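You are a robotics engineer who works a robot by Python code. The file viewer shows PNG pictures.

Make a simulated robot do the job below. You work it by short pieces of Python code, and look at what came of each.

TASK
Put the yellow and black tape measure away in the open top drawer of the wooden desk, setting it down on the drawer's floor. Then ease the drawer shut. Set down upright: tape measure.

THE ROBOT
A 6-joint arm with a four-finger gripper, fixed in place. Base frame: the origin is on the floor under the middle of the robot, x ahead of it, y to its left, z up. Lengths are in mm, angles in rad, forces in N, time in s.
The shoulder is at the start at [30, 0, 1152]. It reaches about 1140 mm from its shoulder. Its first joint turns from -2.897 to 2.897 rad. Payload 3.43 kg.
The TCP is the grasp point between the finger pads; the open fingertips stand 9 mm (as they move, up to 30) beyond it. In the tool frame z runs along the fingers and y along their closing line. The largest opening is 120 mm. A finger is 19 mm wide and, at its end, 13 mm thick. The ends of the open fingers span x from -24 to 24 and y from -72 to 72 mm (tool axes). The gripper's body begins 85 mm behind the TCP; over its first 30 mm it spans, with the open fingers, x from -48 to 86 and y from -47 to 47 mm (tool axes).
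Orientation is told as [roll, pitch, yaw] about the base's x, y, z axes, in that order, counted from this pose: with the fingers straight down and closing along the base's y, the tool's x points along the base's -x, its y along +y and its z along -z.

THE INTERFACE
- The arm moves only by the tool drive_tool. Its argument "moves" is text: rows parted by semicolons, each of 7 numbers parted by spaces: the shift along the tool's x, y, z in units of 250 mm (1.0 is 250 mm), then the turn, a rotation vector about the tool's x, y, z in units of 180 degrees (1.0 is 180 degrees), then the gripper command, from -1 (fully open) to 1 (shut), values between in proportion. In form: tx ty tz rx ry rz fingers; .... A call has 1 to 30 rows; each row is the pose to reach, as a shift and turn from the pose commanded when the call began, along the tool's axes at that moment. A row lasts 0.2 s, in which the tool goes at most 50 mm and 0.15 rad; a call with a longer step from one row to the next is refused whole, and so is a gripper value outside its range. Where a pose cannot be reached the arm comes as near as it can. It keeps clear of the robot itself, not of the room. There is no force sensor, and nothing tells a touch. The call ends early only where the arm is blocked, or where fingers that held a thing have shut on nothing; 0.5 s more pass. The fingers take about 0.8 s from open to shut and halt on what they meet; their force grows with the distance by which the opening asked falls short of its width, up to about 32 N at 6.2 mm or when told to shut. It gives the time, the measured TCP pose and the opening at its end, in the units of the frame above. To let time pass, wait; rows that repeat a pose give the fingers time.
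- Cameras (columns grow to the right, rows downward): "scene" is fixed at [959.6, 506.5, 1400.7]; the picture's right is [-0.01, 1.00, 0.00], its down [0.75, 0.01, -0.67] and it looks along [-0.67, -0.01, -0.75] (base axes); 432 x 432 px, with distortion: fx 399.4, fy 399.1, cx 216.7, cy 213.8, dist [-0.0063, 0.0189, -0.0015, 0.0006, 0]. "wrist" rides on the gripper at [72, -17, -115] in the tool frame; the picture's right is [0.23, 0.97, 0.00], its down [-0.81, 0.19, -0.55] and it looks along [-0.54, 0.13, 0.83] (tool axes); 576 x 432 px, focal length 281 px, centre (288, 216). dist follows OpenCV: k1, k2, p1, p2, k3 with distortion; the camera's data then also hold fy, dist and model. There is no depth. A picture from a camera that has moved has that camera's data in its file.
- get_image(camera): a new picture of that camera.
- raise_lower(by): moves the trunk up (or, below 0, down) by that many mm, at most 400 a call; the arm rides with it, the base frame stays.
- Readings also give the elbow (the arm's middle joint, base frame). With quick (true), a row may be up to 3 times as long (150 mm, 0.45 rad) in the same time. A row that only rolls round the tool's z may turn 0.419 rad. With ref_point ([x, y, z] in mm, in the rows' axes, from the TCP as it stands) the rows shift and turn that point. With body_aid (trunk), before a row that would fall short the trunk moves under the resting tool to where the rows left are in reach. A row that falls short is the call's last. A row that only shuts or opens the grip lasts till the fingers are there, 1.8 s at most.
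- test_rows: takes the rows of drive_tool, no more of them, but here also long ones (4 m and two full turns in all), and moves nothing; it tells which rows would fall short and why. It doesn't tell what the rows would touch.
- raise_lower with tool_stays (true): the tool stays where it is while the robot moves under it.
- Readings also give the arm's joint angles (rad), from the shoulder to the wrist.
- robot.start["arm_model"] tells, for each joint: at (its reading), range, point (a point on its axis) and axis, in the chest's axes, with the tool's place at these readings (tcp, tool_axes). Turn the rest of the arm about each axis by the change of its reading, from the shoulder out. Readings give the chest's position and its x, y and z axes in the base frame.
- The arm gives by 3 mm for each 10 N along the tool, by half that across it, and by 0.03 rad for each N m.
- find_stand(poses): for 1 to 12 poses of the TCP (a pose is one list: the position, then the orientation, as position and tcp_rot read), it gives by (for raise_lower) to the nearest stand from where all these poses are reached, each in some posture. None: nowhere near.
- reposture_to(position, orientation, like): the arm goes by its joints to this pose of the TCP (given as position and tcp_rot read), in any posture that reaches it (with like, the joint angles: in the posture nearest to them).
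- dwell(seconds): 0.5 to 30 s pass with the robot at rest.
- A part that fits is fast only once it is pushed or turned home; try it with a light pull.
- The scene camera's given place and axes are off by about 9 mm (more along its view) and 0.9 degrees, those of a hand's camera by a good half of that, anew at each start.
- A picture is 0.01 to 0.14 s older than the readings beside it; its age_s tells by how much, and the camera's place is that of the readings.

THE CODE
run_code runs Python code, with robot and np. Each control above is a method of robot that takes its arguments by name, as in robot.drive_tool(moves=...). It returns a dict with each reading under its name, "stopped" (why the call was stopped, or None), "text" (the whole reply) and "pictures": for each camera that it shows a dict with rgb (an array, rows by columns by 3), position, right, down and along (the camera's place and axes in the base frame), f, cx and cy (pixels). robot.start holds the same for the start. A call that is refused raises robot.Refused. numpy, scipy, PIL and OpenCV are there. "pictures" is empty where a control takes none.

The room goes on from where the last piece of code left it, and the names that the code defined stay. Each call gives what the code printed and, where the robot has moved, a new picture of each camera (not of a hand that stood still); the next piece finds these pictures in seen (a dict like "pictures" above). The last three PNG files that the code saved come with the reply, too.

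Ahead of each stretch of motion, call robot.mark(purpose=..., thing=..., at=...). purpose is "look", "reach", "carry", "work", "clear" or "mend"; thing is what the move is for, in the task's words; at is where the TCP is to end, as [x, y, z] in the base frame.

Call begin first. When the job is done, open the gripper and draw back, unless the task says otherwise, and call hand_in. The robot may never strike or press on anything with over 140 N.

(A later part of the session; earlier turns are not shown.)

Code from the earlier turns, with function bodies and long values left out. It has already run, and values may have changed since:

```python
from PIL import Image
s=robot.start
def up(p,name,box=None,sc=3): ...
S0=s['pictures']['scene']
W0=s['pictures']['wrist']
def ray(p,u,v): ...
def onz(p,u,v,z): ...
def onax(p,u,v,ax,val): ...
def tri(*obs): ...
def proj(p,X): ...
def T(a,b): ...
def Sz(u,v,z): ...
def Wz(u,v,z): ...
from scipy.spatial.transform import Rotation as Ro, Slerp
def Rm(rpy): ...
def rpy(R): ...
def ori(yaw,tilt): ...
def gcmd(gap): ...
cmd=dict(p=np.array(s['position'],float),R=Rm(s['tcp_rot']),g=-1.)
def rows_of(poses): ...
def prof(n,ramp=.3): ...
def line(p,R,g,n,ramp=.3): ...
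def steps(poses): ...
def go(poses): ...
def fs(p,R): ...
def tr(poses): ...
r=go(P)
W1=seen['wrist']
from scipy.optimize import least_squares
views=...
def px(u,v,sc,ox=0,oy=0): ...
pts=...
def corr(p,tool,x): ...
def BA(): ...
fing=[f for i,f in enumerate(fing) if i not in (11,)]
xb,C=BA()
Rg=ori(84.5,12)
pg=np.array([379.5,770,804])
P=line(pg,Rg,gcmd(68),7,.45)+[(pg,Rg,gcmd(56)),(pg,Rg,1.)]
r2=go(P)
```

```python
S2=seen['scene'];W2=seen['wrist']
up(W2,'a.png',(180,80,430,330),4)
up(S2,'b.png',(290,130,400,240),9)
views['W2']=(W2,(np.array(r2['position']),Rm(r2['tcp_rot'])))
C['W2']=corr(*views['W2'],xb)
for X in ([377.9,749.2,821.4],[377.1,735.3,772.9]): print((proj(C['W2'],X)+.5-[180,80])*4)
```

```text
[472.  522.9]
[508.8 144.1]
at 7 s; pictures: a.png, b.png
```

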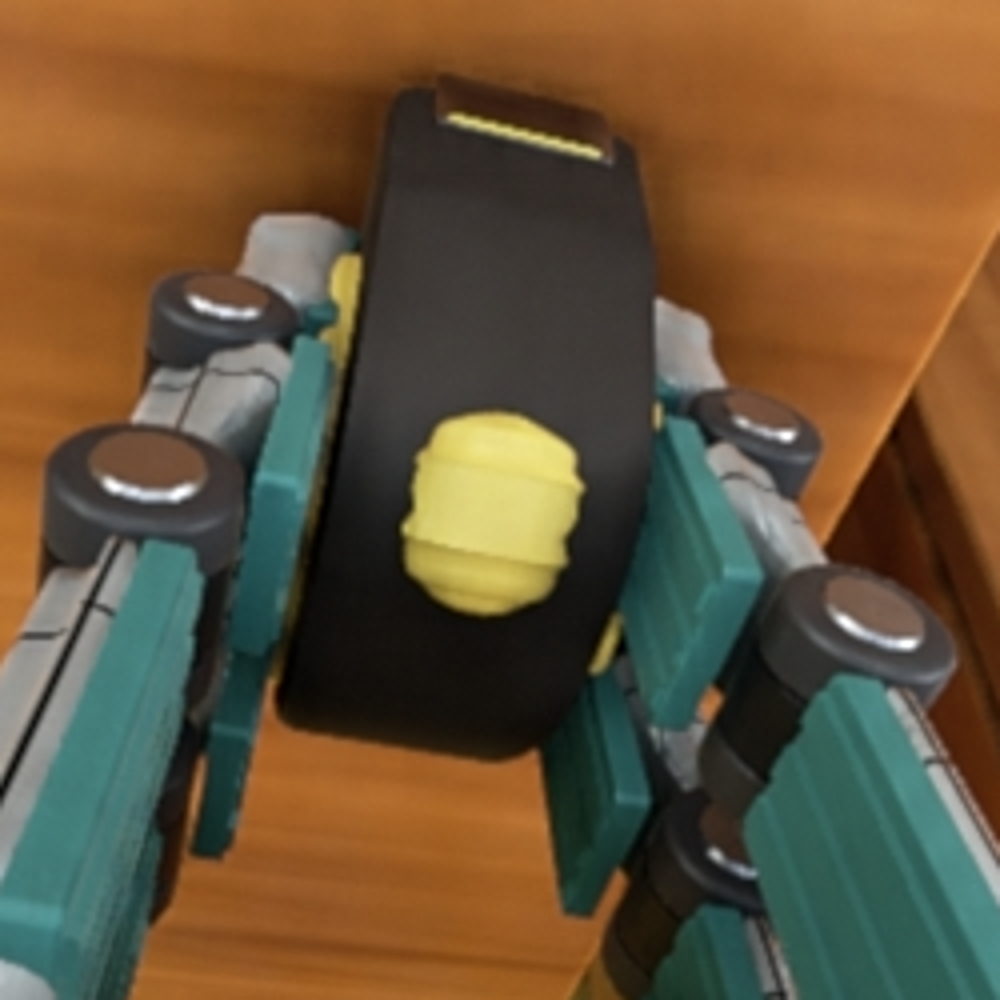

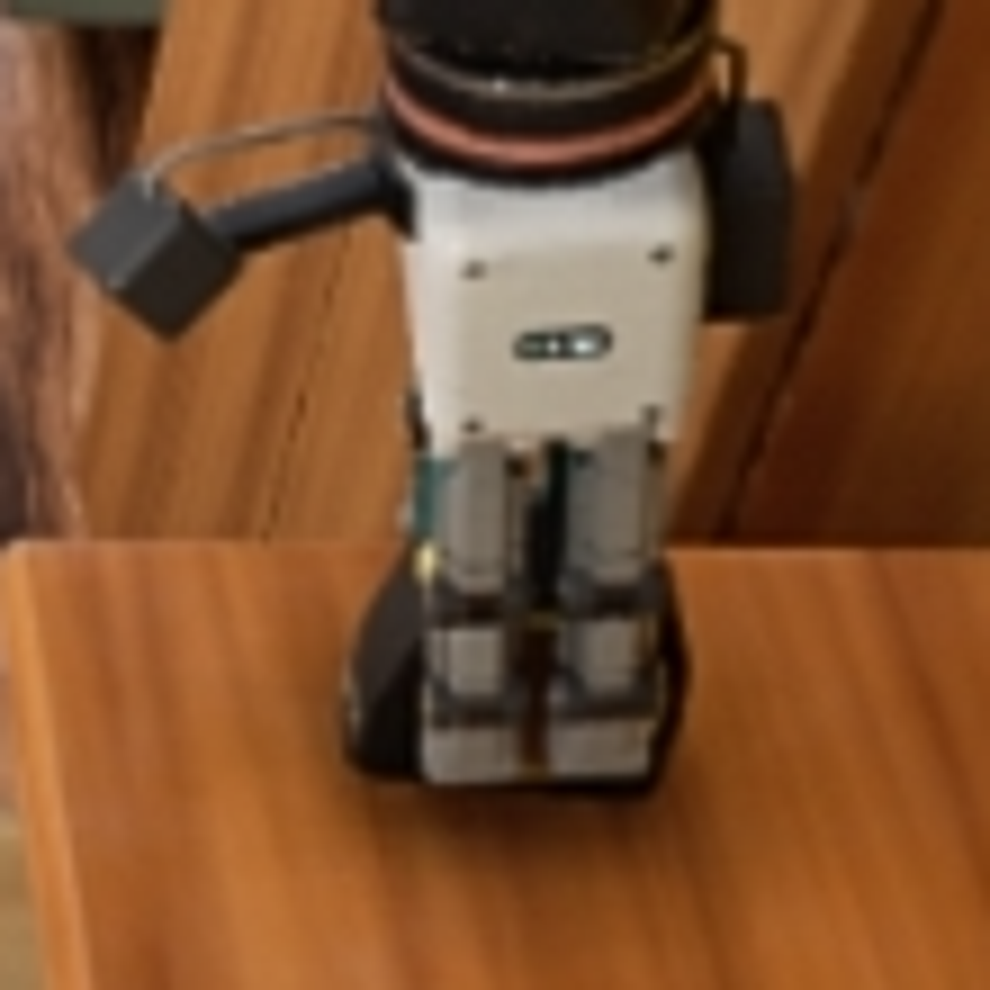

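```python
def bez(ctrl,R,g,n,ramp=.3,u0=0.,u1=1.,g0=0.,g1=1.):
    from math import comb
    c=np.array([cmd['p']]+[np.array(q,float) for q in ctrl]);k=len(c)-1
    t=np.linspace(0,1,400);B=sum(comb(k,i)*(t**i*(1-t)**(k-i))[:,None]*c[i] for i in range(k+1))
    L=np.r_[0,np.cumsum(np.linalg.norm(np.diff(B,axis=0),axis=1))];L/=L[-1]
    sl=Slerp([0,1],Ro.from_matrix([cmd['R'],R]));out=[]
    sm=lambda u,a,b:(lambda w:w*w*(3-2*w))(float(np.clip((u-a)/(b-a),0,1)))
    for u in prof(n,ramp):
        out.append((np.array([np.interp(u,L,B[:,j]) for j in range(3)]),sl(sm(u,u0,u1)).as_matrix(),cmd['g']+(g-cmd['g'])*sm(u,g0,g1)))
    return out
P=bez([[379.5,770,880],[440,680,870],[572,595,850]],ori(90,12),1.,12,u0=.15)
print(steps(P),tr(P));print(np.array([p[0] for p in P]))
robot.mark(purpose="carry",thing="yellow and black tape measure",at=[572,608,644])
r3=go(P)
```

```text
(np.float64(31.25240881759329), 0.017836847805756118) every row is in reach
[[379.7 769.7 810.8]
 [382.5 765.8 829.1]
 [393.8 751.1 849.1]
 [412.7 729.  860. ]
 [434.  706.4 863.8]
 [456.4 684.6 864.2]
 [479.6 663.8 862.6]
 [503.6 644.  859.9]
 [528.3 625.1 856.5]
 [550.7 609.2 853.2]
 [566.4 598.7 850.9]
 [572.  595.  850. ]]
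t: 9.7
position: [571.4, 596.2, 850.7]
tcp_rot: [-0.002, -0.207, 1.566]
finger_gap: 31.8
joint angles: [-0.791, 1.096, 0.0, 2.274, 0.145, 1.417, -0.785]
elbow: [286.4, 261.7, 1343.1]
joints allow a turn about the tool's z of: [3.665, -2.094]
trunk travel left (down, up): [-139.0, 401.0]
chest position: [3.3, 3.7, 1151.3]
chest axes: [[1.0, 0.0, -0.0033], [0.0, 1.0, -0.0037], [0.0033, 0.0037, 1.0]]
stopped None | cmd [572. 595. 850.] [0.0, -0.209, 1.571]
at 10 s; pictures: scene, wrist
```

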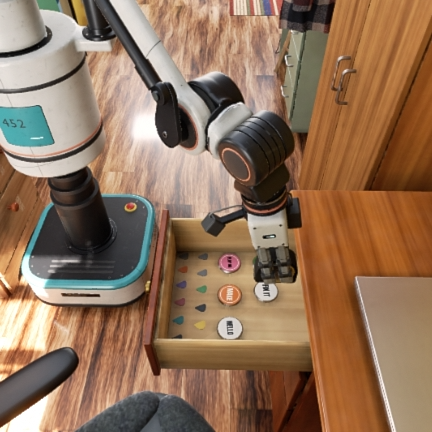

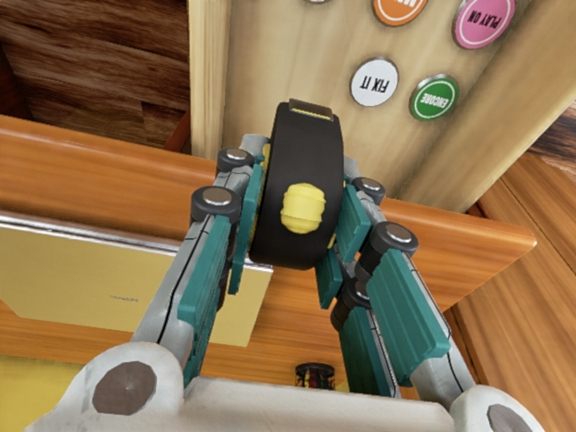

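```python
S3=seen['scene'];W3=seen['wrist']
views['W3']=(W3,(np.array(r3['position']),Rm(r3['tcp_rot'])))
up(W3,'a.png',None,2.5)
up(S3,'b.png',(135,190,335,390),6)
up(S0,'c.png',(135,190,335,390),6)
```

```text
at 10 s; pictures: a.png, b.png, c.png
```

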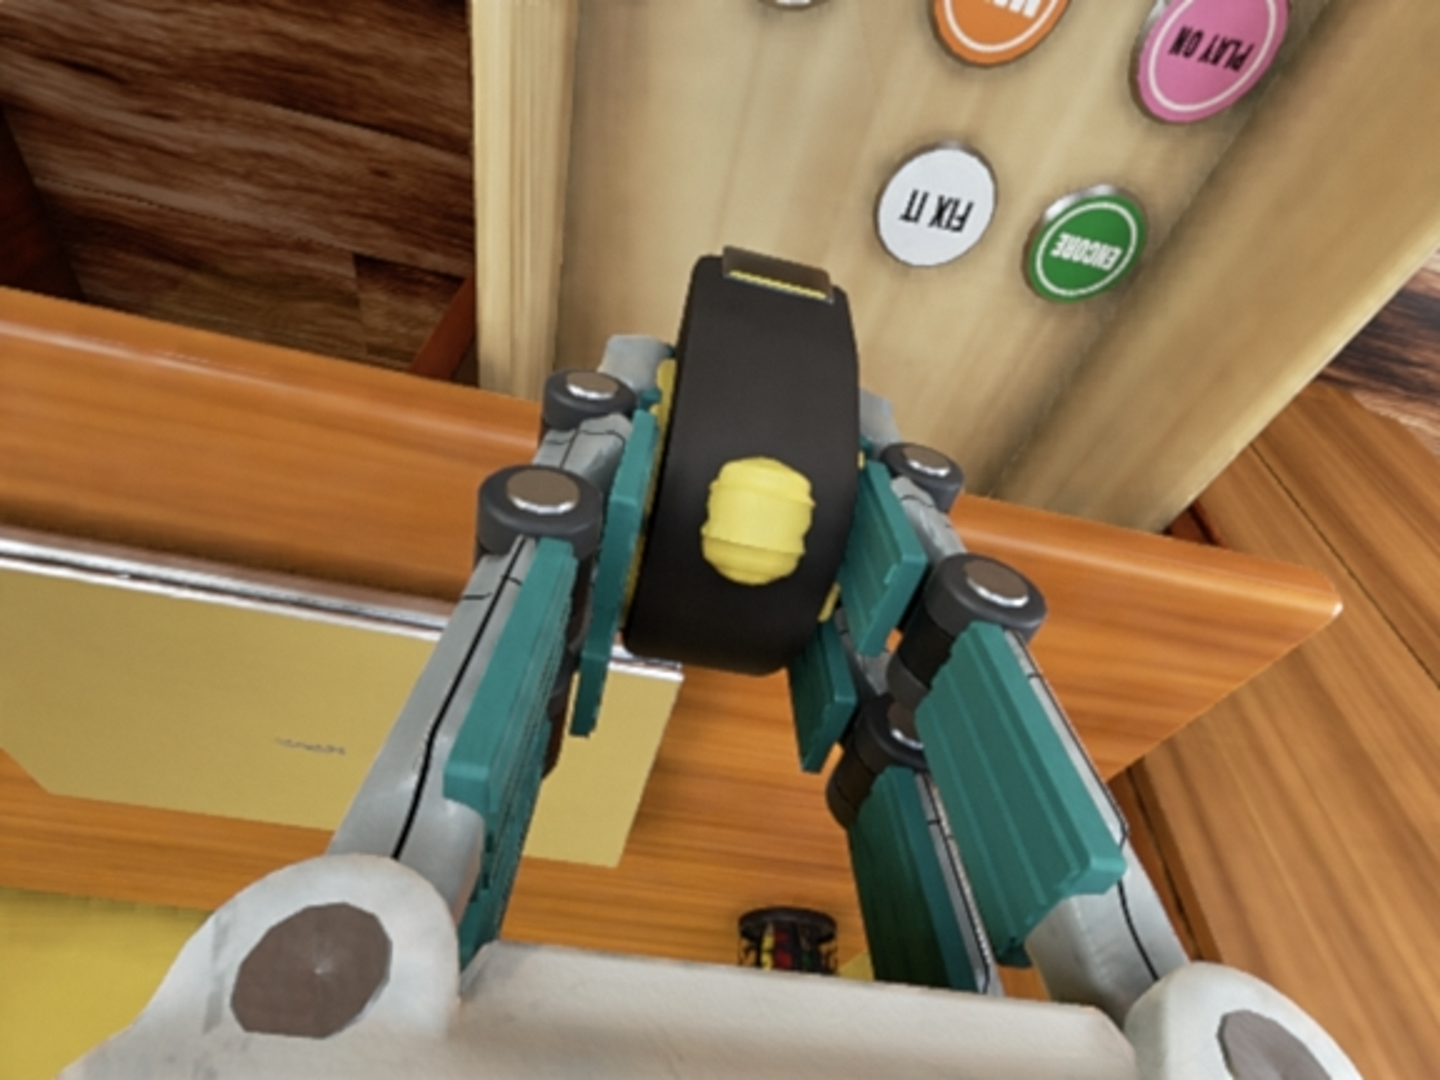

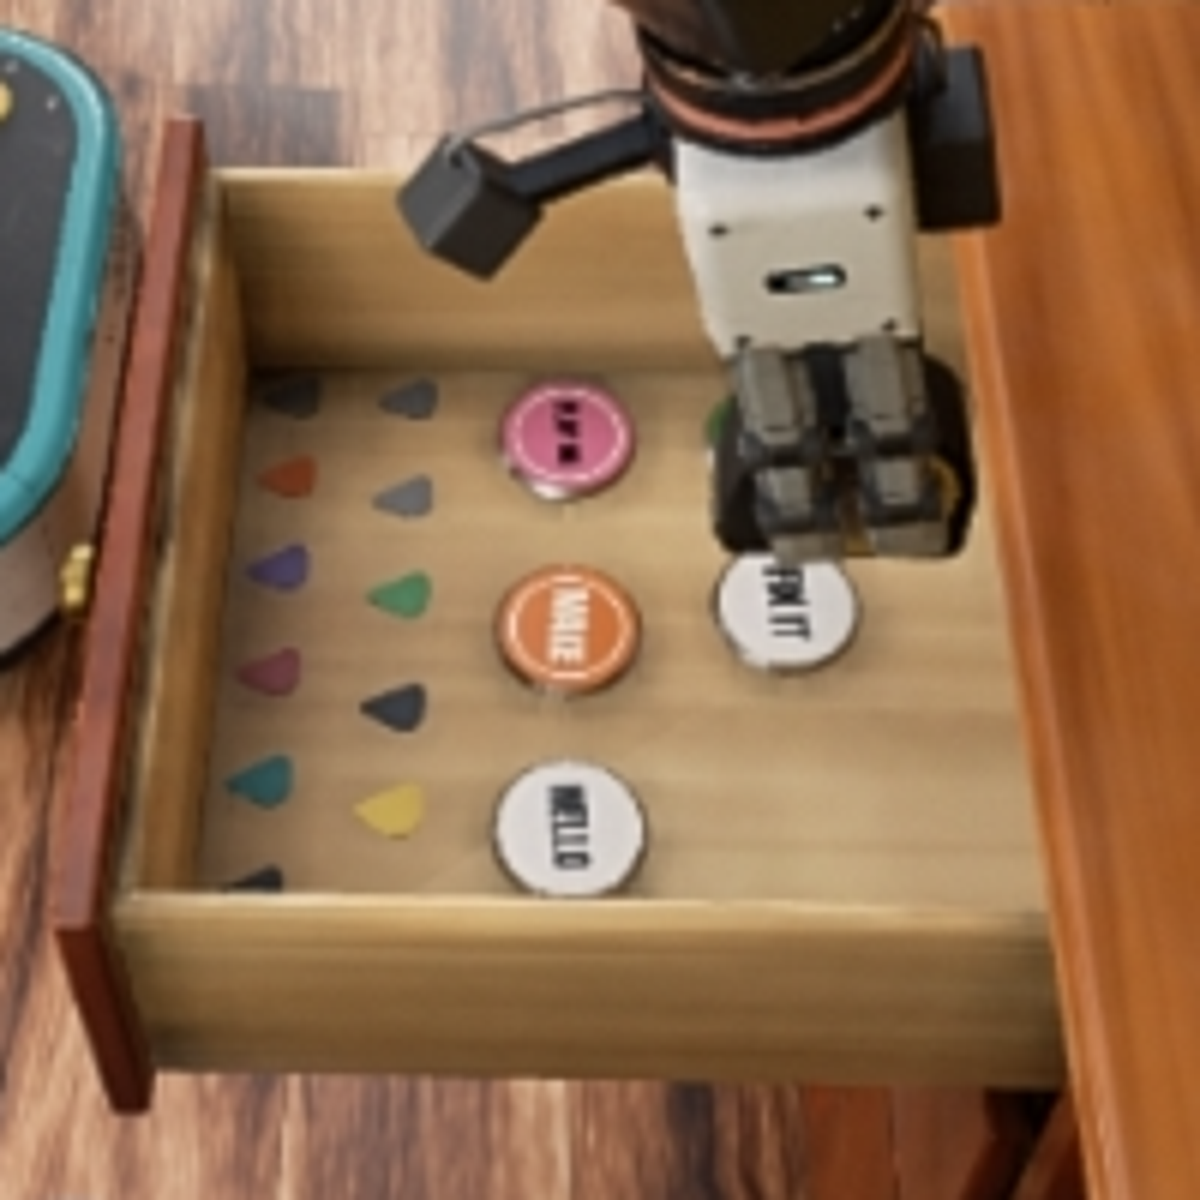

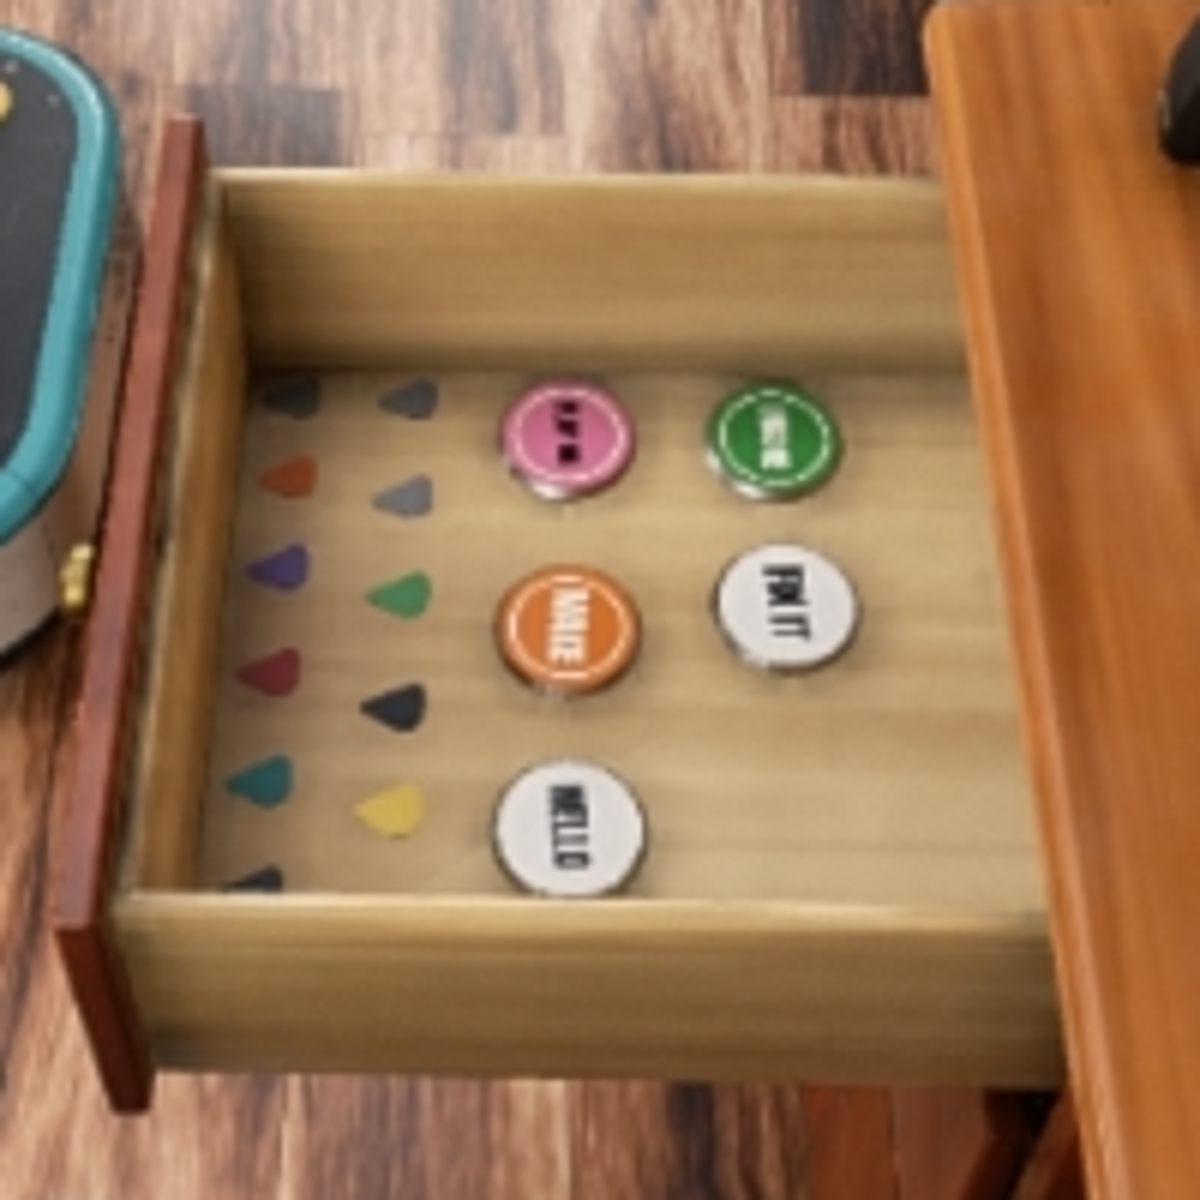

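```python
def pc(u,v): return px(u,v,6,135,190)
pts['fixit']={'S':pc(787,606),'W3':px(937,206,2.5)}
pts['green']={'S':pc(775,437),'W3':px(1087,249,2.5)}
pts['pink']={'S':pc(568,434),'W3':px(1210,48,2.5)}
pts['hello']['S']=pc(570,828)
pts['deskc']['W3']=px(1336,606,2.5)
pts['lap']['W3']=px(678,678,2.5)
scr=[]
for rr,sc,ox,oy,L in [(r,6,280,60,[(422,335),(564,320),(417,464),(552,451)]),(r2,9,290,130,[(474,269),(662,254),(471,426),(652,413)]),(r3,6,135,190,[(718,230),(874,212),(742,341),(890,326)])]:
    for i,uv in enumerate(L): scr.append((np.array(rr['position']),Rm(rr['tcp_rot']),i,px(*uv,sc,ox,oy)))
def BA(wf=2.5):
    names=list(pts)
    X0=[tri(*[(views[v][0],*uv) for v,uv in pts[n].items()])[0] for n in names]
    def res(x):
        C={v:corr(*views[v],x) for v in views}
        e=list(x[:3]/6)+list(x[3:6]/.01)+list(x[6:9]/3.5)+list(x[9:12]/.006)+[(x[12]-9)/1,(x[13]-22)/8,(x[15]+42)/6]
        for i,n in enumerate(names):
            for v,uv in pts[n].items(): e+=list((proj(C[v],x[18+3*i:21+3*i])-uv)/(1.5 if n in('deskc','lap') else .6))
        for tp,tR,i,uv in scr: e+=list((proj(C['S'],tp+tR@[x[14]*(1,-1)[i%2],x[15],x[16+i//2]])-uv)/.5)
        for v,a,b,k,uv in fing:
            tp,tR=views[v][1];e+=list((proj(C[v],tp+tR@[a,b,x[12+k]])-uv)/wf)
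        return np.array(e)
    x0=np.r_[np.zeros(12),9,22,20,-42,-135,-95,np.ravel(X0)]
    o=least_squares(res,x0,x_scale='jac');x=o.x
    print('scene',x[:3],np.degrees(x[3:6]).round(2).tolist(),'wrist',x[6:9],np.degrees(x[9:12]).round(2).tolist(),'tips',x[12:18],'cost',o.cost)
    C={v:corr(*views[v],x) for v in views}
    for i,n in enumerate(names): print(n,x[18+3*i:21+3*i],{v:(proj(C[v],x[18+3*i:21+3*i])-uv).round(1).tolist() for v,uv in pts[n].items()})
    return x,C
xb,C=BA()
for z in (750,755,760,765):
    print(z,'S',onz(C['S'],*px(235,560,12,310,170),z),onz(C['S'],*px(635,598,12,310,170),z),'W0',onz(C['W0'],*px(320,195,11,270,290),z),onz(C['W0'],*px(750,285,11,270,290),z))
    print('   edge',onz(C['S'],*pc(1020,700),z),onz(C['W0'],*px(590,885,2.5),z))
print('far wall',onz(C['W3'],*px(565,200,2.5),595),onz(C['W3'],*px(500,200,2.5),712),onz(C['W3'],*px(475,200,2.5),712))
print('hello edge',onz(C['W3'],*px(790,9,2.5),597),'fixit edge',onz(C['W3'],*px(876,210,2.5),597))
# black box on the desk side of the hand
tp,tR=views['W3'][1]
for uv in [(1000,222),(982,50)]:
    o,d=ray(C['S'],*pc(*uv));o=tR.T@(o-tp);d=tR.T@d;print('box',o+d*(-18-o[1])/d[1])
```

```text
scene [ 5.5 -0.7  5.1] [0.01, -0.11, 0.45] wrist [-2.5 -1.7  6.6] [-0.27, -0.56, -0.47] tips [   8.3   22.5   17.6  -44.6 -141.6  -99.4] cost 14.343195097251789
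button [377.8 749.3 820.5] {'S': [0.3, -0.2], 'W0': [0.3, 0.1], 'W1': [-0.0, -0.3]}
hook [376.9 735.2 771.5] {'W0': [0.3, -0.1], 'W1': [-0.1, -0.2], 'S': [0.2, -0.4]}
lap [556.7 753.8 777.1] {'S': [-1.2, 0.4], 'W0': [1.3, 1.1], 'W1': [-0.3, 0.4], 'W3': [0.6, -0.8]}
deskc [304.9 664.  750.3] {'S': [-0.2, -1.0], 'W0': [0.3, 0.3], 'W3': [-0.2, -0.4]}
hello [572.8 524.7 594.9] {'S': [-0.3, -0.0], 'W0': [0.3, 0.1]}
ypick [565.9 459.9 593.5] {'S': [0.1, 0.0], 'W0': [-0.1, -0.0]}
tpick [555.5 411.7 591.5] {'S': [-0.1, -0.0], 'W0': [0.1, 0.0]}
rpick [510.6 412.6 592. ] {'S': [0.3, 0.1], 'W0': [-0.3, -0.1]}
gpick [524.  459.7 592.4] {'S': [0.3, 0.1], 'W0': [-0.2, -0.1]}
fixit [475.  609.1 586.4] {'S': [-0.5, 0.4], 'W3': [0.1, 0.3]}
green [394.9 609.6 586.8] {'S': [-0.2, 0.3], 'W3': [0.1, 0.1]}
pink [397.7 523.9 591.1] {'S': [-0.3, 0.1], 'W3': [0.0, 0.1]}
750 S [382.5 739.3 750. ] [390.2 810.2 750. ] W0 [376.4 742.6 750. ] [381.4 812.1 750. ]
   edge [603.3 658.3 750. ] [538.  660.7 750. ]
755 S [386.9 737.6 755. ] [394.6 807.9 755. ] W0 [370.2 740.8 755. ] [375.1 809.1 755. ]
   edge [606.  657.2 755. ] [529.1 660.3 755. ]
760 S [391.4 735.8 760. ] [399.  805.5 760. ] W0 [364. 739. 760.] [368.8 806.2 760. ]
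   edge [608.8 656.  760. ] [520.2 659.8 760. ]
765 S [395.8 734.  765. ] [403.4 803.2 765. ] W0 [357.8 737.2 765. ] [362.6 803.2 765. ]
   edge [611.5 654.8 765. ] [511.3 659.4 765. ]
far wall [649.5 646.8 595. ] [649.6 603.5 712. ] [657.4 605.5 712. ]
hello edge [567.1 550.8 597. ] fixit edge [505.3 614.2 597. ]
box [ -46.5  -18.  -101.1]
box [ -45.6  -18.  -162.2]
at 10 s; pictures: none, as the robot has not moved
```

```python
robot.mark(purpose="carry",thing="yellow and black tape measure",at=[574,608,639])
r4=robot.raise_lower(by=-135);print(r4['text'])
cmd['p']=cmd['p']+[0,0,-135]
```

```text
t: 11.9
position: [570.5, 596.4, 717.5]
tcp_rot: [-0.001, -0.21, 1.573]
finger_gap: 31.8
joint angles: [-0.789, 1.096, 0.0, 2.274, 0.148, 1.417, -0.794]
elbow: [292.4, 263.8, 1210.0]
trunk travel left (down, up): [-4.0, 536.0]
chest position: [4.2, 3.4, 1016.0]
chest axes: [[1.0, 0.0, -0.0033], [0.0, 1.0, -0.0036], [0.0033, 0.0036, 1.0]]
at 12 s; pictures: scene, wrist
```

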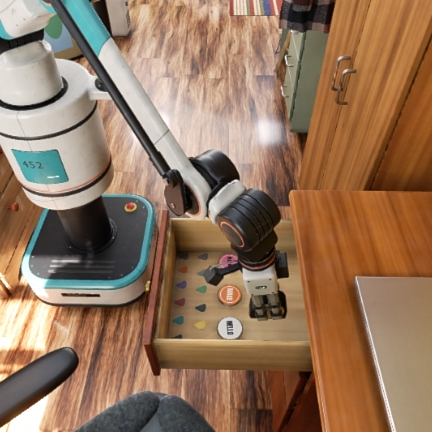

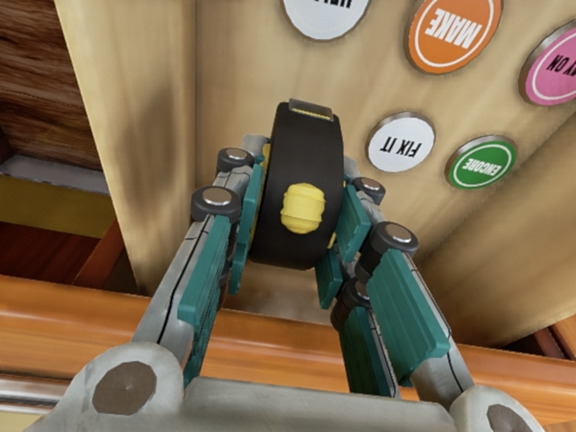

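```python
S4=seen['scene'];W4=seen['wrist']
print(W4['position'],W4['along'].tolist(), W3['position'])
rr=robot.get_image(camera='wrist');print(rr['text']);print(rr['pictures']['wrist']['position'])
up(W4,'a.png',(270,0,576,210),4)
up(W3,'b.png',(290,0,530,140),5)
up(S4,'c.png',(135,190,335,390),6)
```

```text
[587.5 499.4 812.9] [-0.1277, 0.6993, -0.7033] [587.6 499.2 948.6]
taken
[587.5 499.4 812.9]
at 12 s; pictures: a.png, b.png, c.png
```

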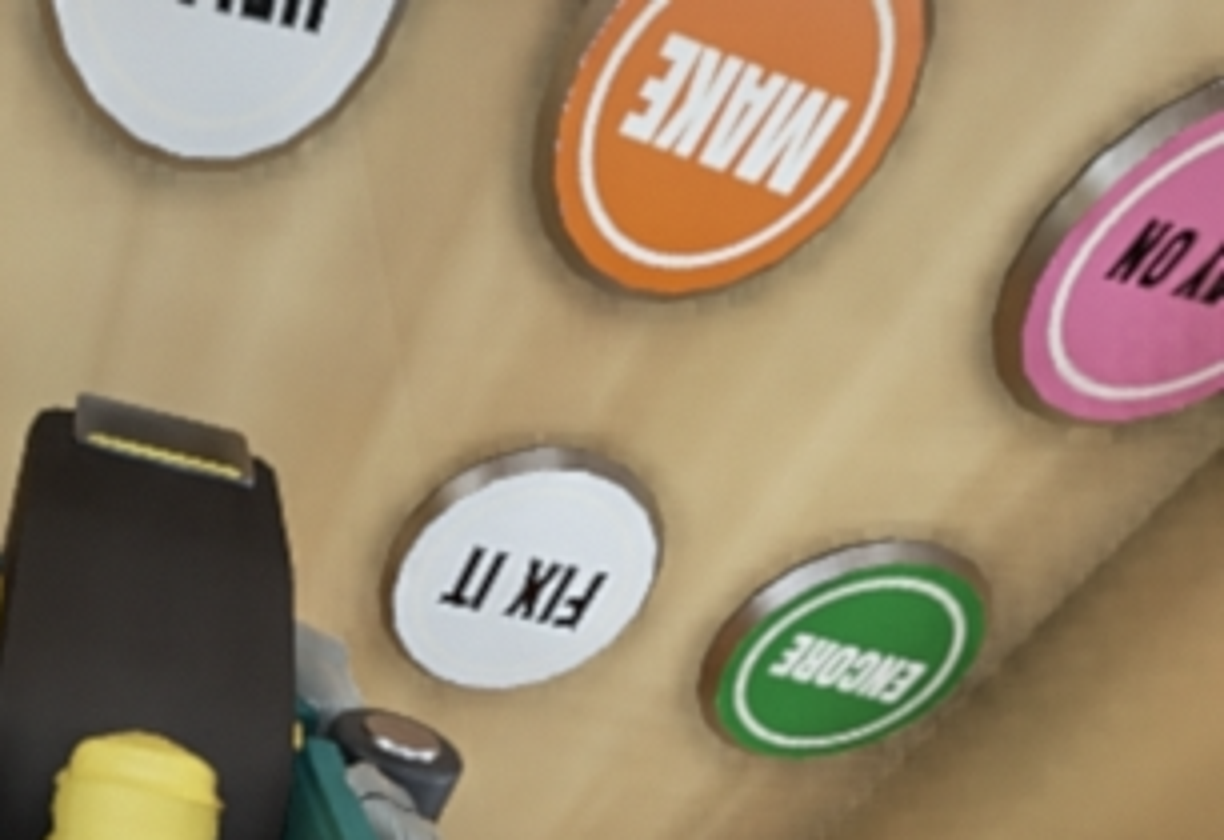

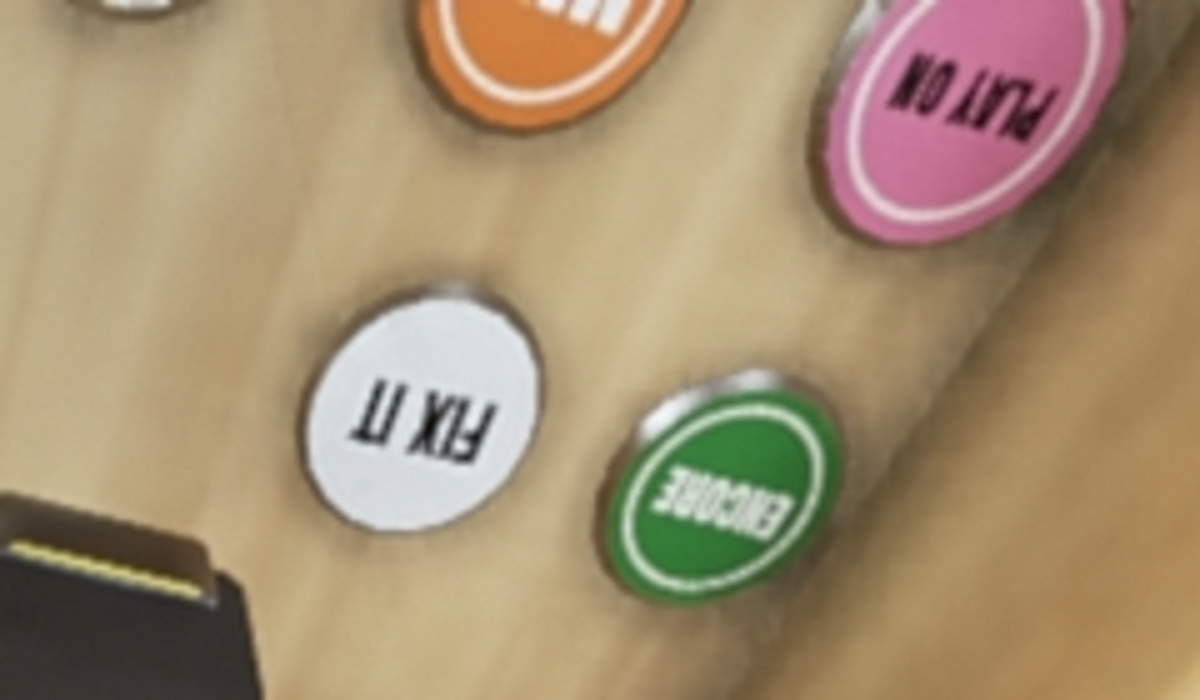

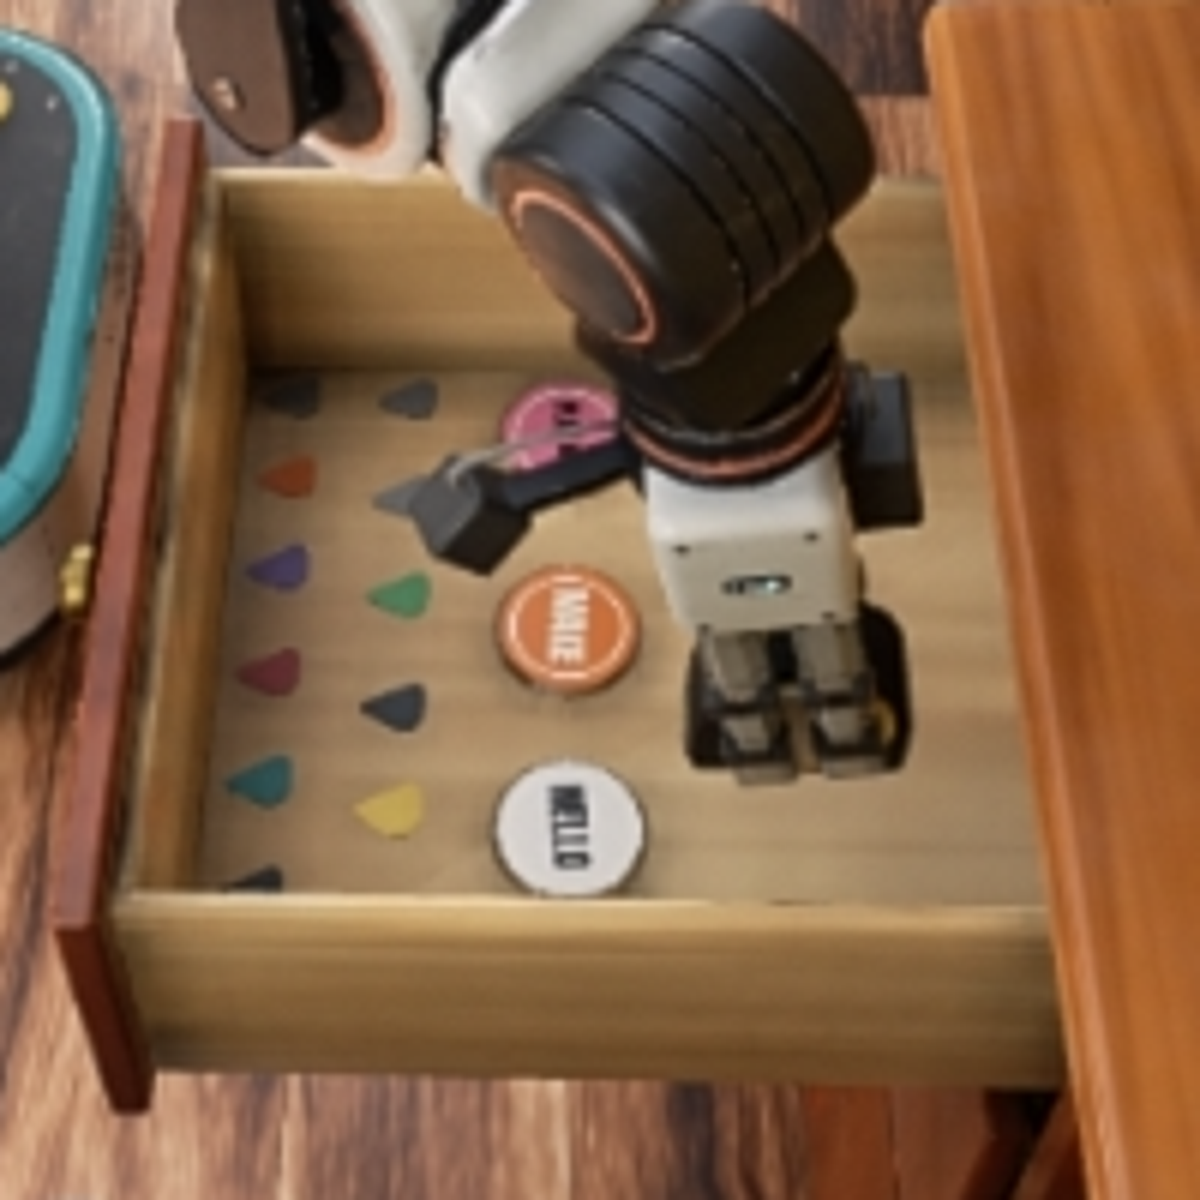

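```python
views['W4']=(W4,(np.array(r4['position']),Rm(r4['tcp_rot'])))
def camR(p): 
    return Ro.from_matrix(np.array([p['right'],p['down'],p['along']]).T).as_matrix()
he=[(t[1].T@(p['position']-t[0]),t[1].T@camR(p)) for k,(p,t) in views.items() if t is not None]
print(np.array([h[0] for h in he]))
hp=np.mean([h[0] for h in he],0);hR=Ro.from_matrix([h[1] for h in he]).mean().as_matrix()
def tool_of(p):
    R=camR(p)@hR.T;return (p['position']-R@hp,R)
for k in views:
    if k!='S': views[k]=(views[k][0],tool_of(views[k][0]));print(k,views[k][1][0],rpy(views[k][1][1]).round(4).tolist())
a4=lambda u,v:px(u,v,4,270,0);a3=lambda u,v:px(u,v,5,290,0)
pts['fixit'].update(W3=a3(425,420),W4=a4(526,587),S=pc(786,602))
pts['green'].update(W3=a3(723,502),W4=a4(848,669),S=pc(775,436))
pts['orange']={'S':pc(569,626),'W4':a4(735,117)}
pts['F']={'W3':a3(476,464),'W4':a4(583,628)}
pts['T']={'W3':a3(350,439),'W4':a4(442,602)}
pts['N']={'W3':a3(887,105),'W4':a4(1106,276)}
pts['N2']={'W3':a3(914,53),'W4':a4(1151,218)}
pts['M']={'W3':a3(615,37),'W4':a4(792,195)}
for i,uv in enumerate([(682,549),(811,537),(702,628),(828,616)]): scr.append((None,None,i,pc(*uv)))
scr=[(*views[['W1','W2','W3','W4'][j//4]][1],q[2],q[3]) for j,q in enumerate(scr)]
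xb,C=BA()
for n in ('fixit','green','F','T','N','N2','M'): print(n,tri(*[(C[v],*pts[n][v]) for v in('W3','W4')]),tri(*[(views[v][0],*pts[n][v]) for v in('W3','W4')]))
for z in (755,760,765):
    print(z,'S',onz(C['S'],*px(235,560,12,310,170),z),onz(C['S'],*px(635,598,12,310,170),z),'W0',onz(C['W0'],*px(320,195,11,270,290),z),onz(C['W0'],*px(750,285,11,270,290),z))
```

```text
[[  73.1  -16.9 -114.7]
 [  72.5  -16.5 -115.5]
 [  73.2  -17.7 -114.4]
 [  74.7  -16.9 -115.7]
 [  75.   -16.9 -113.5]]
W0 [ 79.6 653.  939.8] [-0.0024, -0.0008, -0.0002]
W1 [383.1 757.1 903.2] [-0.0012, -0.2116, 1.4733]
W2 [378.6 768.4 806.9] [0.0007, -0.2142, 1.4726]
W3 [571.3 595.  851.4] [-0.0013, -0.2067, 1.5655]
W4 [570.5 595.4 716. ] [-0.0007, -0.2097, 1.5719]
scene [ 1.8 -4.2  5.6] [0.07, -0.18, 0.06] wrist [-2.8 -1.6  6.5] [-0.3, -0.67, -0.43] tips [   8.2   23.8   17.7  -40.6 -139.4  -97. ] cost 20.224262392245524
button [377.7 749.4 821.9] {'S': [0.1, -0.2], 'W0': [0.6, 0.2], 'W1': [-0.0, -0.3]}
hook [376.9 735.5 773.2] {'W0': [0.7, -0.0], 'W1': [-0.1, -0.3], 'S': [0.1, -0.5]}
lap [556.2 754.2 778.1] {'S': [-0.8, 0.6], 'W0': [1.7, 0.6], 'W1': [-0.6, 0.2], 'W3': [1.0, -0.7]}
deskc [305.4 664.5 751.5] {'S': [-0.5, -0.7], 'W0': [0.5, 0.4], 'W3': [-0.1, -0.4]}
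hello [571.6 524.9 597.8] {'S': [-0.2, -0.0], 'W0': [0.2, 0.0]}
ypick [564.4 460.5 596.5] {'S': [0.2, 0.1], 'W0': [-0.2, -0.1]}
tpick [553.9 412.5 594.7] {'S': [0.0, 0.0], 'W0': [-0.0, -0.0]}
rpick [509.1 413.7 595.2] {'S': [0.4, 0.1], 'W0': [-0.3, -0.1]}
gpick [522.8 460.4 595.4] {'S': [0.3, 0.1], 'W0': [-0.3, -0.1]}
fixit [477.1 608.4 597.9] {'S': [-0.4, 0.1], 'W3': [0.2, 0.2], 'W4': [-0.2, -0.0]}
green [399.6 609.  597.1] {'S': [-0.4, 0.2], 'W3': [0.0, 0.3], 'W4': [0.0, -0.1]}
pink [403.6 524.3 602.9] {'S': [-0.5, 0.1], 'W3': [-0.0, 0.2]}
orange [487.5 525.4 595.6] {'S': [-0.0, 0.0], 'W4': [0.0, 0.0]}
F [461.5 613.7 599.4] {'W3': [0.5, -0.2], 'W4': [-0.4, 0.2]}
T [492.3 616.1 598.2] {'W3': [0.3, -0.1], 'W4': [-0.2, 0.1]}
N [415.6 530.  597.8] {'W3': [-0.2, 0.3], 'W4': [0.1, -0.2]}
N2 [416.1 521.2 597.7] {'W3': [-0.1, 0.2], 'W4': [0.1, -0.1]}
M [474.3 532.1 600. ] {'W3': [0.1, -0.1], 'W4': [-0.0, 0.1]}
fixit (array([477.9, 607.6, 599.5]), [0.1, 0.1]) (array([480.2, 599.3, 608.5]), [0.3, 0.3])
green (array([400.6, 608.3, 598.3]), [0.1, 0.1]) (array([402.9, 601.4, 605.1]), [0.7, 0.7])
F (array([461.7, 613.6, 599.7]), [0.5, 0.5]) (array([464.1, 605.6, 608. ]), [0.0, 0.0])
T (array([492.5, 616. , 598.5]), [0.3, 0.3]) (array([494.7, 607.3, 608. ]), [0.0, 0.0])
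N (array([415.8, 529.8, 598.2]), [0.2, 0.2]) (array([416.8, 523.8, 605.1]), [0.9, 0.9])
N2 (array([416.3, 521.1, 597.9]), [0.1, 0.1]) (array([417. , 515.1, 604.8]), [0.8, 0.8])
M (array([474.4, 532.1, 600.1]), [0.1, 0.1]) (array([475.5, 525.3, 608.7]), [0.6, 0.6])
755 S [385.6 738.7 755. ] [393.7 809.  755. ] W0 [372.2 741.2 755. ] [377.2 809.7 755. ]
760 S [390.  736.9 760. ] [398.  806.7 760. ] W0 [366.  739.4 760. ] [371.  806.7 760. ]
765 S [394.4 735.1 765. ] [402.4 804.3 765. ] W0 [359.8 737.5 765. ] [364.7 803.7 765. ]
at 12 s; pictures: none, as the robot has not moved
```

```python
robot.mark(purpose="carry",thing="yellow and black tape measure",at=[574,607,639])
Rp=ori(90,12.1)
P=[(np.array(p,float),Rp,1.) for p in [[572.5,597,709],[574,602,694],[575,606,675],[575,607,659],[575,607,649],[575,607,643],[575,607,639.5],[575,607,637.5]]]
print(tr(P))
r5=go(P)
```

```text
every row is in reach
t: 13.8
position: [573.5, 608.5, 639.4]
tcp_rot: [0.0, -0.212, 1.573]
finger_gap: 31.8
joint angles: [-0.798, 1.257, 0.0, 2.328, 0.148, 1.415, -0.785]
elbow: [306.8, 282.7, 1146.6]
joints allow a turn about the tool's z of: [3.665, -2.094]
trunk travel left (down, up): [-4.0, 536.0]
chest position: [4.2, 3.4, 1015.9]
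chest axes: [[1.0, 0.0, -0.0032], [0.0, 1.0, -0.0036], [0.0032, 0.0036, 1.0]]
stopped None | cmd [575.  607.  637.5] [0.0, -0.211, 1.571]
at 14 s; pictures: scene, wrist
```

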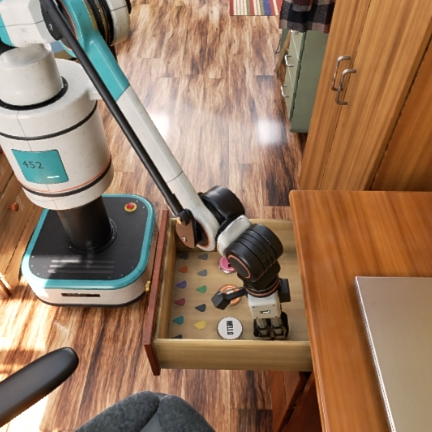

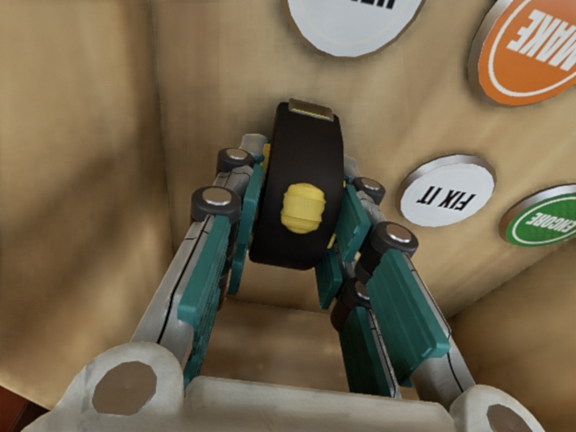

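```python
S5=seen['scene'];W5=seen['wrist']
views['W5']=(W5,tool_of(W5));print(views['W5'][1][0],rpy(views['W5'][1][1]).round(4).tolist())
up(W5,'a.png',(376,0,576,260),4)
ims=[Image.fromarray(w['rgb']).crop((240,70,370,280)).resize((520,840),Image.BICUBIC) for w in (W2,W4,W5)]
Image.fromarray(np.hstack([np.array(i) for i in ims])).save('b.png')
for w in (W2,W3,W4,W5):
    a=w['rgb'].astype(float);yl=(a[...,0]+a[...,1])/2-a[...,2]
    m=yl[178:240,275:332];m=m>0.5*np.percentile(m,90);yy,xx=np.nonzero(m);print(xx.mean()+275,yy.mean()+178,m.sum())
```

```text
[573.2 609.8 639.2] [-0.0007, -0.2107, 1.5703]
302.2734946539111 207.50815981992122 1777
302.2529577464789 207.64957746478873 1775
302.21153846153845 207.62726244343892 1768
302.32648401826486 207.41438356164383 1752
at 14 s; pictures: a.png, b.png
```

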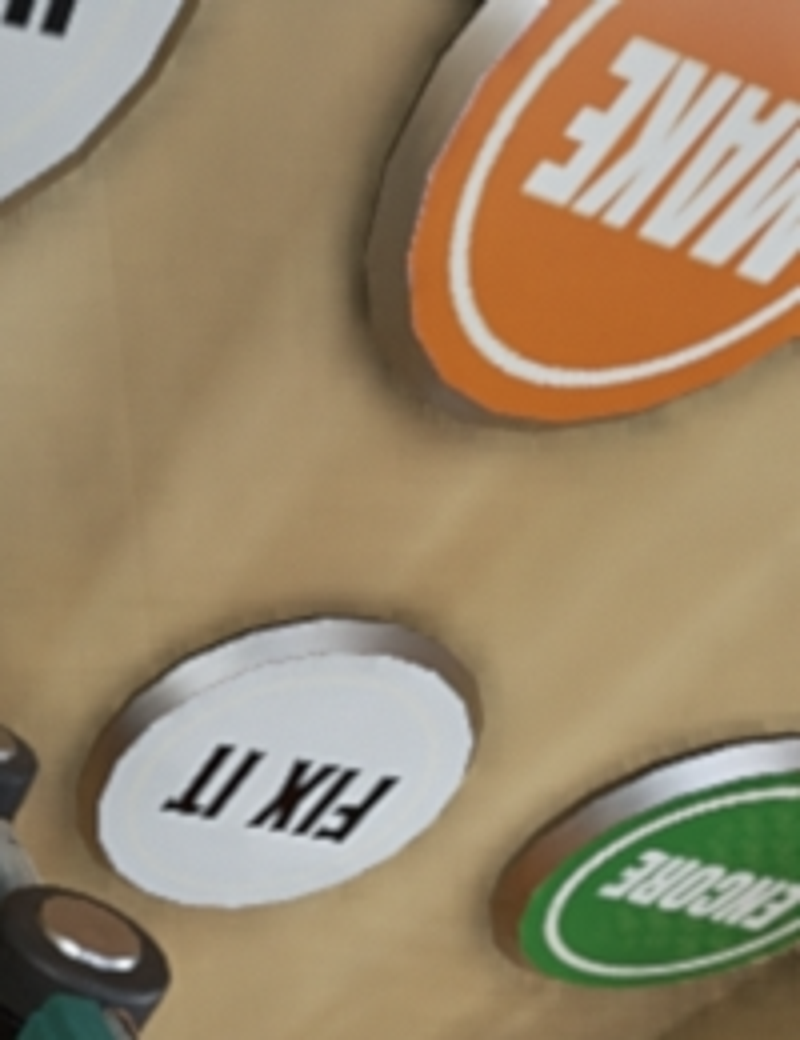

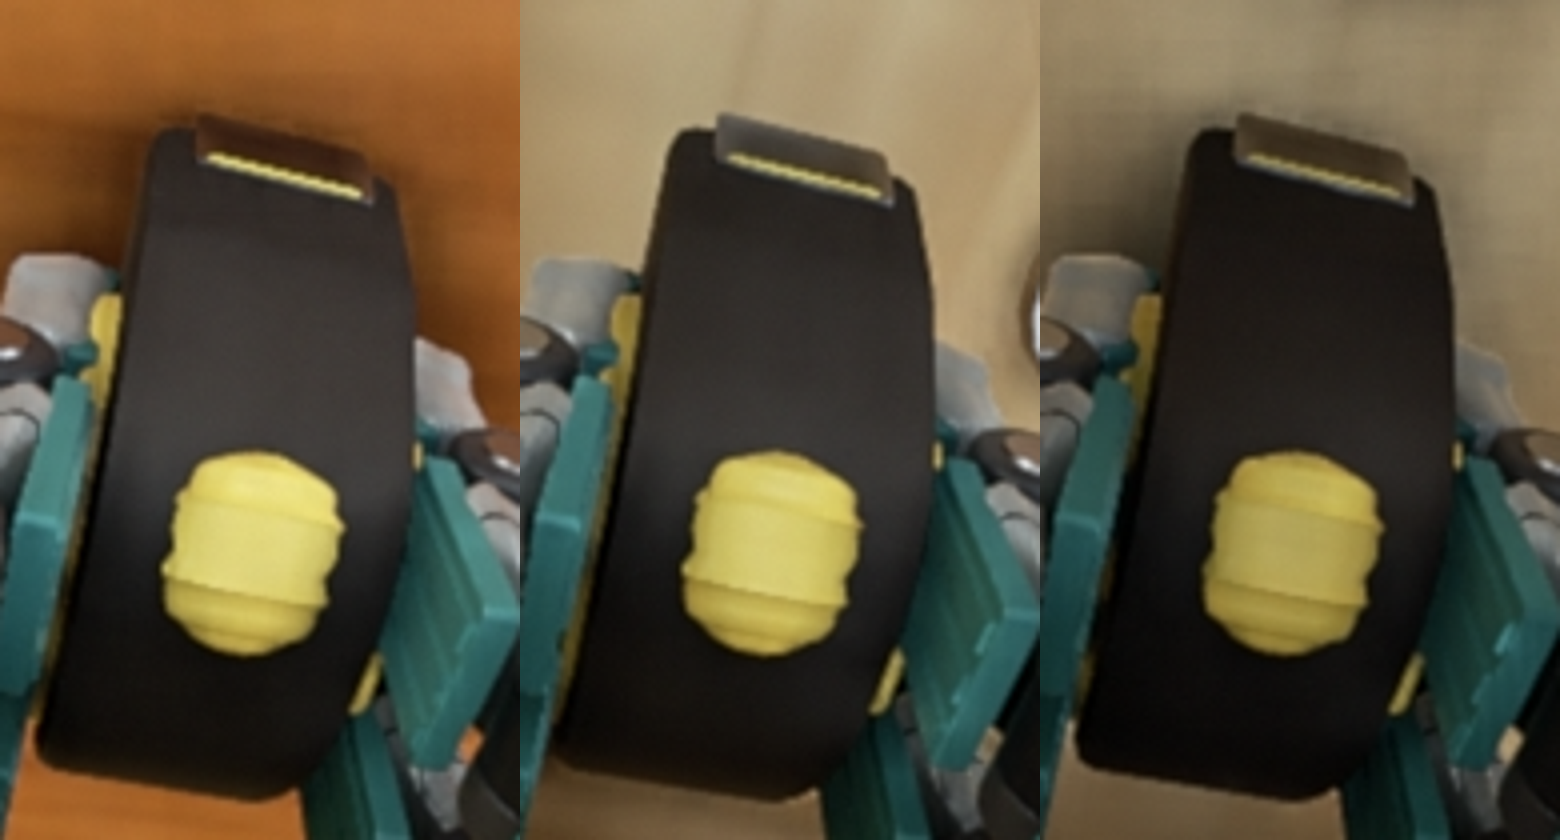

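```python
a5=lambda u,v:px(u,v,4,376,0)
pts['F']['W5']=a5(347,842);pts['T']['W5']=a5(163,808);pts['E']={'W4':a4(619,133),'W5':a5(521,192)};pts['E2']={'W4':a4(674,33),'W5':a5(634,36)}
pts['fixit']['W5']=a5(282,795)
xb,C=BA()
# badge rim: fit top and bottom circles of FIX IT / MAKE
top=[(99,810),(130,738),(200,688),(290,657),(360,652),(430,672),(470,722),(460,790),(400,850),(310,893),(225,908),(150,895),(105,855)]
bot=[(80,800),(88,755),(130,697),(200,648),(270,624),(335,616),(410,627),(460,662)]
Pt=np.array([onz(C['W5'],*a5(*q),599)[:2] for q in top])
o=least_squares(lambda x:np.linalg.norm(Pt-x[:2],axis=1)-x[2],[477,608,27]);print(o.x,o.fun)
for z in (591,592,593,594,595,596):
    Pb=np.array([onz(C['W5'],*a5(*q),z)[:2] for q in bot]);print(z,np.linalg.norm(Pb-o.x[:2],axis=1),'hello far rim',np.linalg.norm(onz(C['W5'],*a5(120,125),z)[:2]-[571,524])-np.linalg.norm(onz(C['W5'],*a5(111,117),599)[:2]-[571,524]))
```

```text
scene [ 1.7 -4.8  6.2] [0.12, -0.2, 0.04] wrist [-2.4 -1.6  6.9] [-0.27, -0.9, -0.47] tips [   8.3   23.8   17.7  -40.7 -140.1  -97.7] cost 30.853863733864813
button [378.  749.2 822.9] {'S': [0.1, -0.3], 'W0': [0.4, 0.0], 'W1': [-0.1, -0.2]}
hook [377.2 735.5 774.4] {'W0': [0.7, -0.0], 'W1': [-0.2, -0.4], 'S': [0.1, -0.6]}
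lap [556.  754.5 778.8] {'S': [-0.7, 0.4], 'W0': [1.9, -0.1], 'W1': [-0.8, 0.2], 'W3': [1.1, -0.5]}
deskc [306.2 664.4 752.1] {'S': [-0.6, -0.5], 'W0': [0.5, 0.3], 'W3': [-0.1, -0.3]}
hello [572.6 525.1 600.2] {'S': [-0.1, -0.0], 'W0': [0.1, 0.0]}
ypick [565.5 460.7 598.9] {'S': [0.2, 0.1], 'W0': [-0.2, -0.1]}
tpick [554.9 412.9 597. ] {'S': [0.0, 0.0], 'W0': [-0.0, -0.0]}
rpick [510.2 414.  597.4] {'S': [0.4, 0.1], 'W0': [-0.3, -0.1]}
gpick [523.8 460.7 597.6] {'S': [0.3, 0.1], 'W0': [-0.3, -0.1]}
fixit [478.3 608.4 599.9] {'S': [-0.4, 0.1], 'W3': [0.1, -0.0], 'W4': [-0.5, 0.7], 'W5': [0.3, -0.4]}
green [399.6 609.6 596.8] {'S': [-0.3, 0.4], 'W3': [0.3, 0.1], 'W4': [-0.1, 0.1]}
pink [407.4 524.8 608.9] {'S': [-0.3, 0.1], 'W3': [0.0, 0.1]}
orange [489.8 525.4 599.5] {'S': [-0.1, 0.1], 'W4': [0.0, 0.0]}
F [461.6 615.  598.9] {'W3': [0.4, -0.1], 'W4': [-1.1, 0.7], 'W5': [0.6, -0.5]}
T [492.7 616.7 598.7] {'W3': [0.4, -0.3], 'W4': [-0.5, 0.5], 'W5': [0.1, -0.2]}
N [416.  530.5 597.8] {'W3': [0.1, -0.1], 'W4': [-0.0, 0.1]}
N2 [416.7 521.7 597.8] {'W3': [0.2, -0.3], 'W4': [-0.1, 0.2]}
M [474.3 532.7 599.3] {'W3': [0.4, -0.5], 'W4': [-0.3, 0.3]}
E [505.  532.1 598.7] {'W4': [-0.2, 1.0], 'W5': [0.1, -0.6]}
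E2 [503.5 519.  596.5] {'W4': [0.0, 1.0], 'W5': [-0.0, -0.6]}
[478.5 609.4  26.1] [-0.5  0.6  0.2 -0.1 -0.1 -0.3 -0.2  0.4  0.1 -0.2  0.1  0.1 -0.2]
591 [26.9 26.3 25.9 25.9 25.9 26.3 27.3 28.5] hello far rim 4.241588412729289
592 [27.  26.8 26.6 26.8 26.7 26.9 27.6 28.4] hello far rim 3.8653467972611963
593 [27.1 27.3 27.4 27.7 27.5 27.6 28.  28.4] hello far rim 3.4891274774652743
594 [27.3 27.8 28.2 28.5 28.3 28.3 28.3 28.4] hello far rim 3.1129313029650554
595 [27.5 28.3 28.9 29.4 29.2 28.9 28.7 28.4] hello far rim 2.736759167051943
596 [27.8 28.8 29.7 30.3 30.  29.6 29.2 28.4] hello far rim 2.360612009523482
at 14 s; pictures: none, as the robot has not moved
```

```python
robot.mark(purpose="clear",thing="yellow and black tape measure",at=[570,560,785])
p0=np.array([575,607,636.3]);g=gcmd(58)
P=[(p0,Rp,1.),(p0,Rp,gcmd(42)),(p0,Rp,g)]
sv=dict(cmd);cmd.update(p=p0,g=g)
P+=bez([[575,605,720],[574,595,765],[570,560,785]],Rp,g,8,.4)
cmd.update(sv)
print(steps(P))
r6=go(P)
print('knob',onax(C['S'],*pc(73,580),0,505))
for z in (720,730,740): print('front',[onz(C['S'],*pc(*q),z) for q in [(168,120),(203,120),(53,927),(100,927)]])
print('front bottom',onax(C['S'],*pc(113,1112),0,668))
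```

```text
(np.float64(28.498075961000392), 6.235558078209615e-17)
t: 17.0
position: [569.5, 560.9, 787.9]
tcp_rot: [0.003, -0.213, 1.571]
finger_gap: 57.8
joint angles: [-0.756, 0.932, 0.0, 2.231, 0.155, 1.424, -0.827]
elbow: [274.5, 227.4, 1263.5]
joints allow a turn about the tool's z of: [3.84, -2.094]
trunk travel left (down, up): [-4.0, 536.0]
chest position: [4.0, 2.9, 1015.9]
chest axes: [[1.0, 0.0001, -0.003], [-0.0001, 1.0, -0.0031], [0.003, 0.0031, 1.0]]
stopped None | cmd [570. 560. 785.] [0.0, -0.211, 1.571]
knob [505.  344.4 653.5]
front [array([339.6, 368.3, 720. ]), array([339.4, 381.8, 720. ]), array([664.3, 367.8, 720. ]), array([664.1, 381.8, 720. ])]
front [array([348.7, 370.2, 730. ]), array([348.4, 383.6, 730. ]), array([668.7, 369.8, 730. ]), array([668.4, 383.5, 730. ])]
front [array([357.7, 372.2, 740. ]), array([357.5, 385.3, 740. ]), array([673. , 371.7, 740. ]), array([672.8, 385.3, 740. ])]
front bottom [668.  369.4 577.8]
at 17 s; pictures: scene, wrist
```

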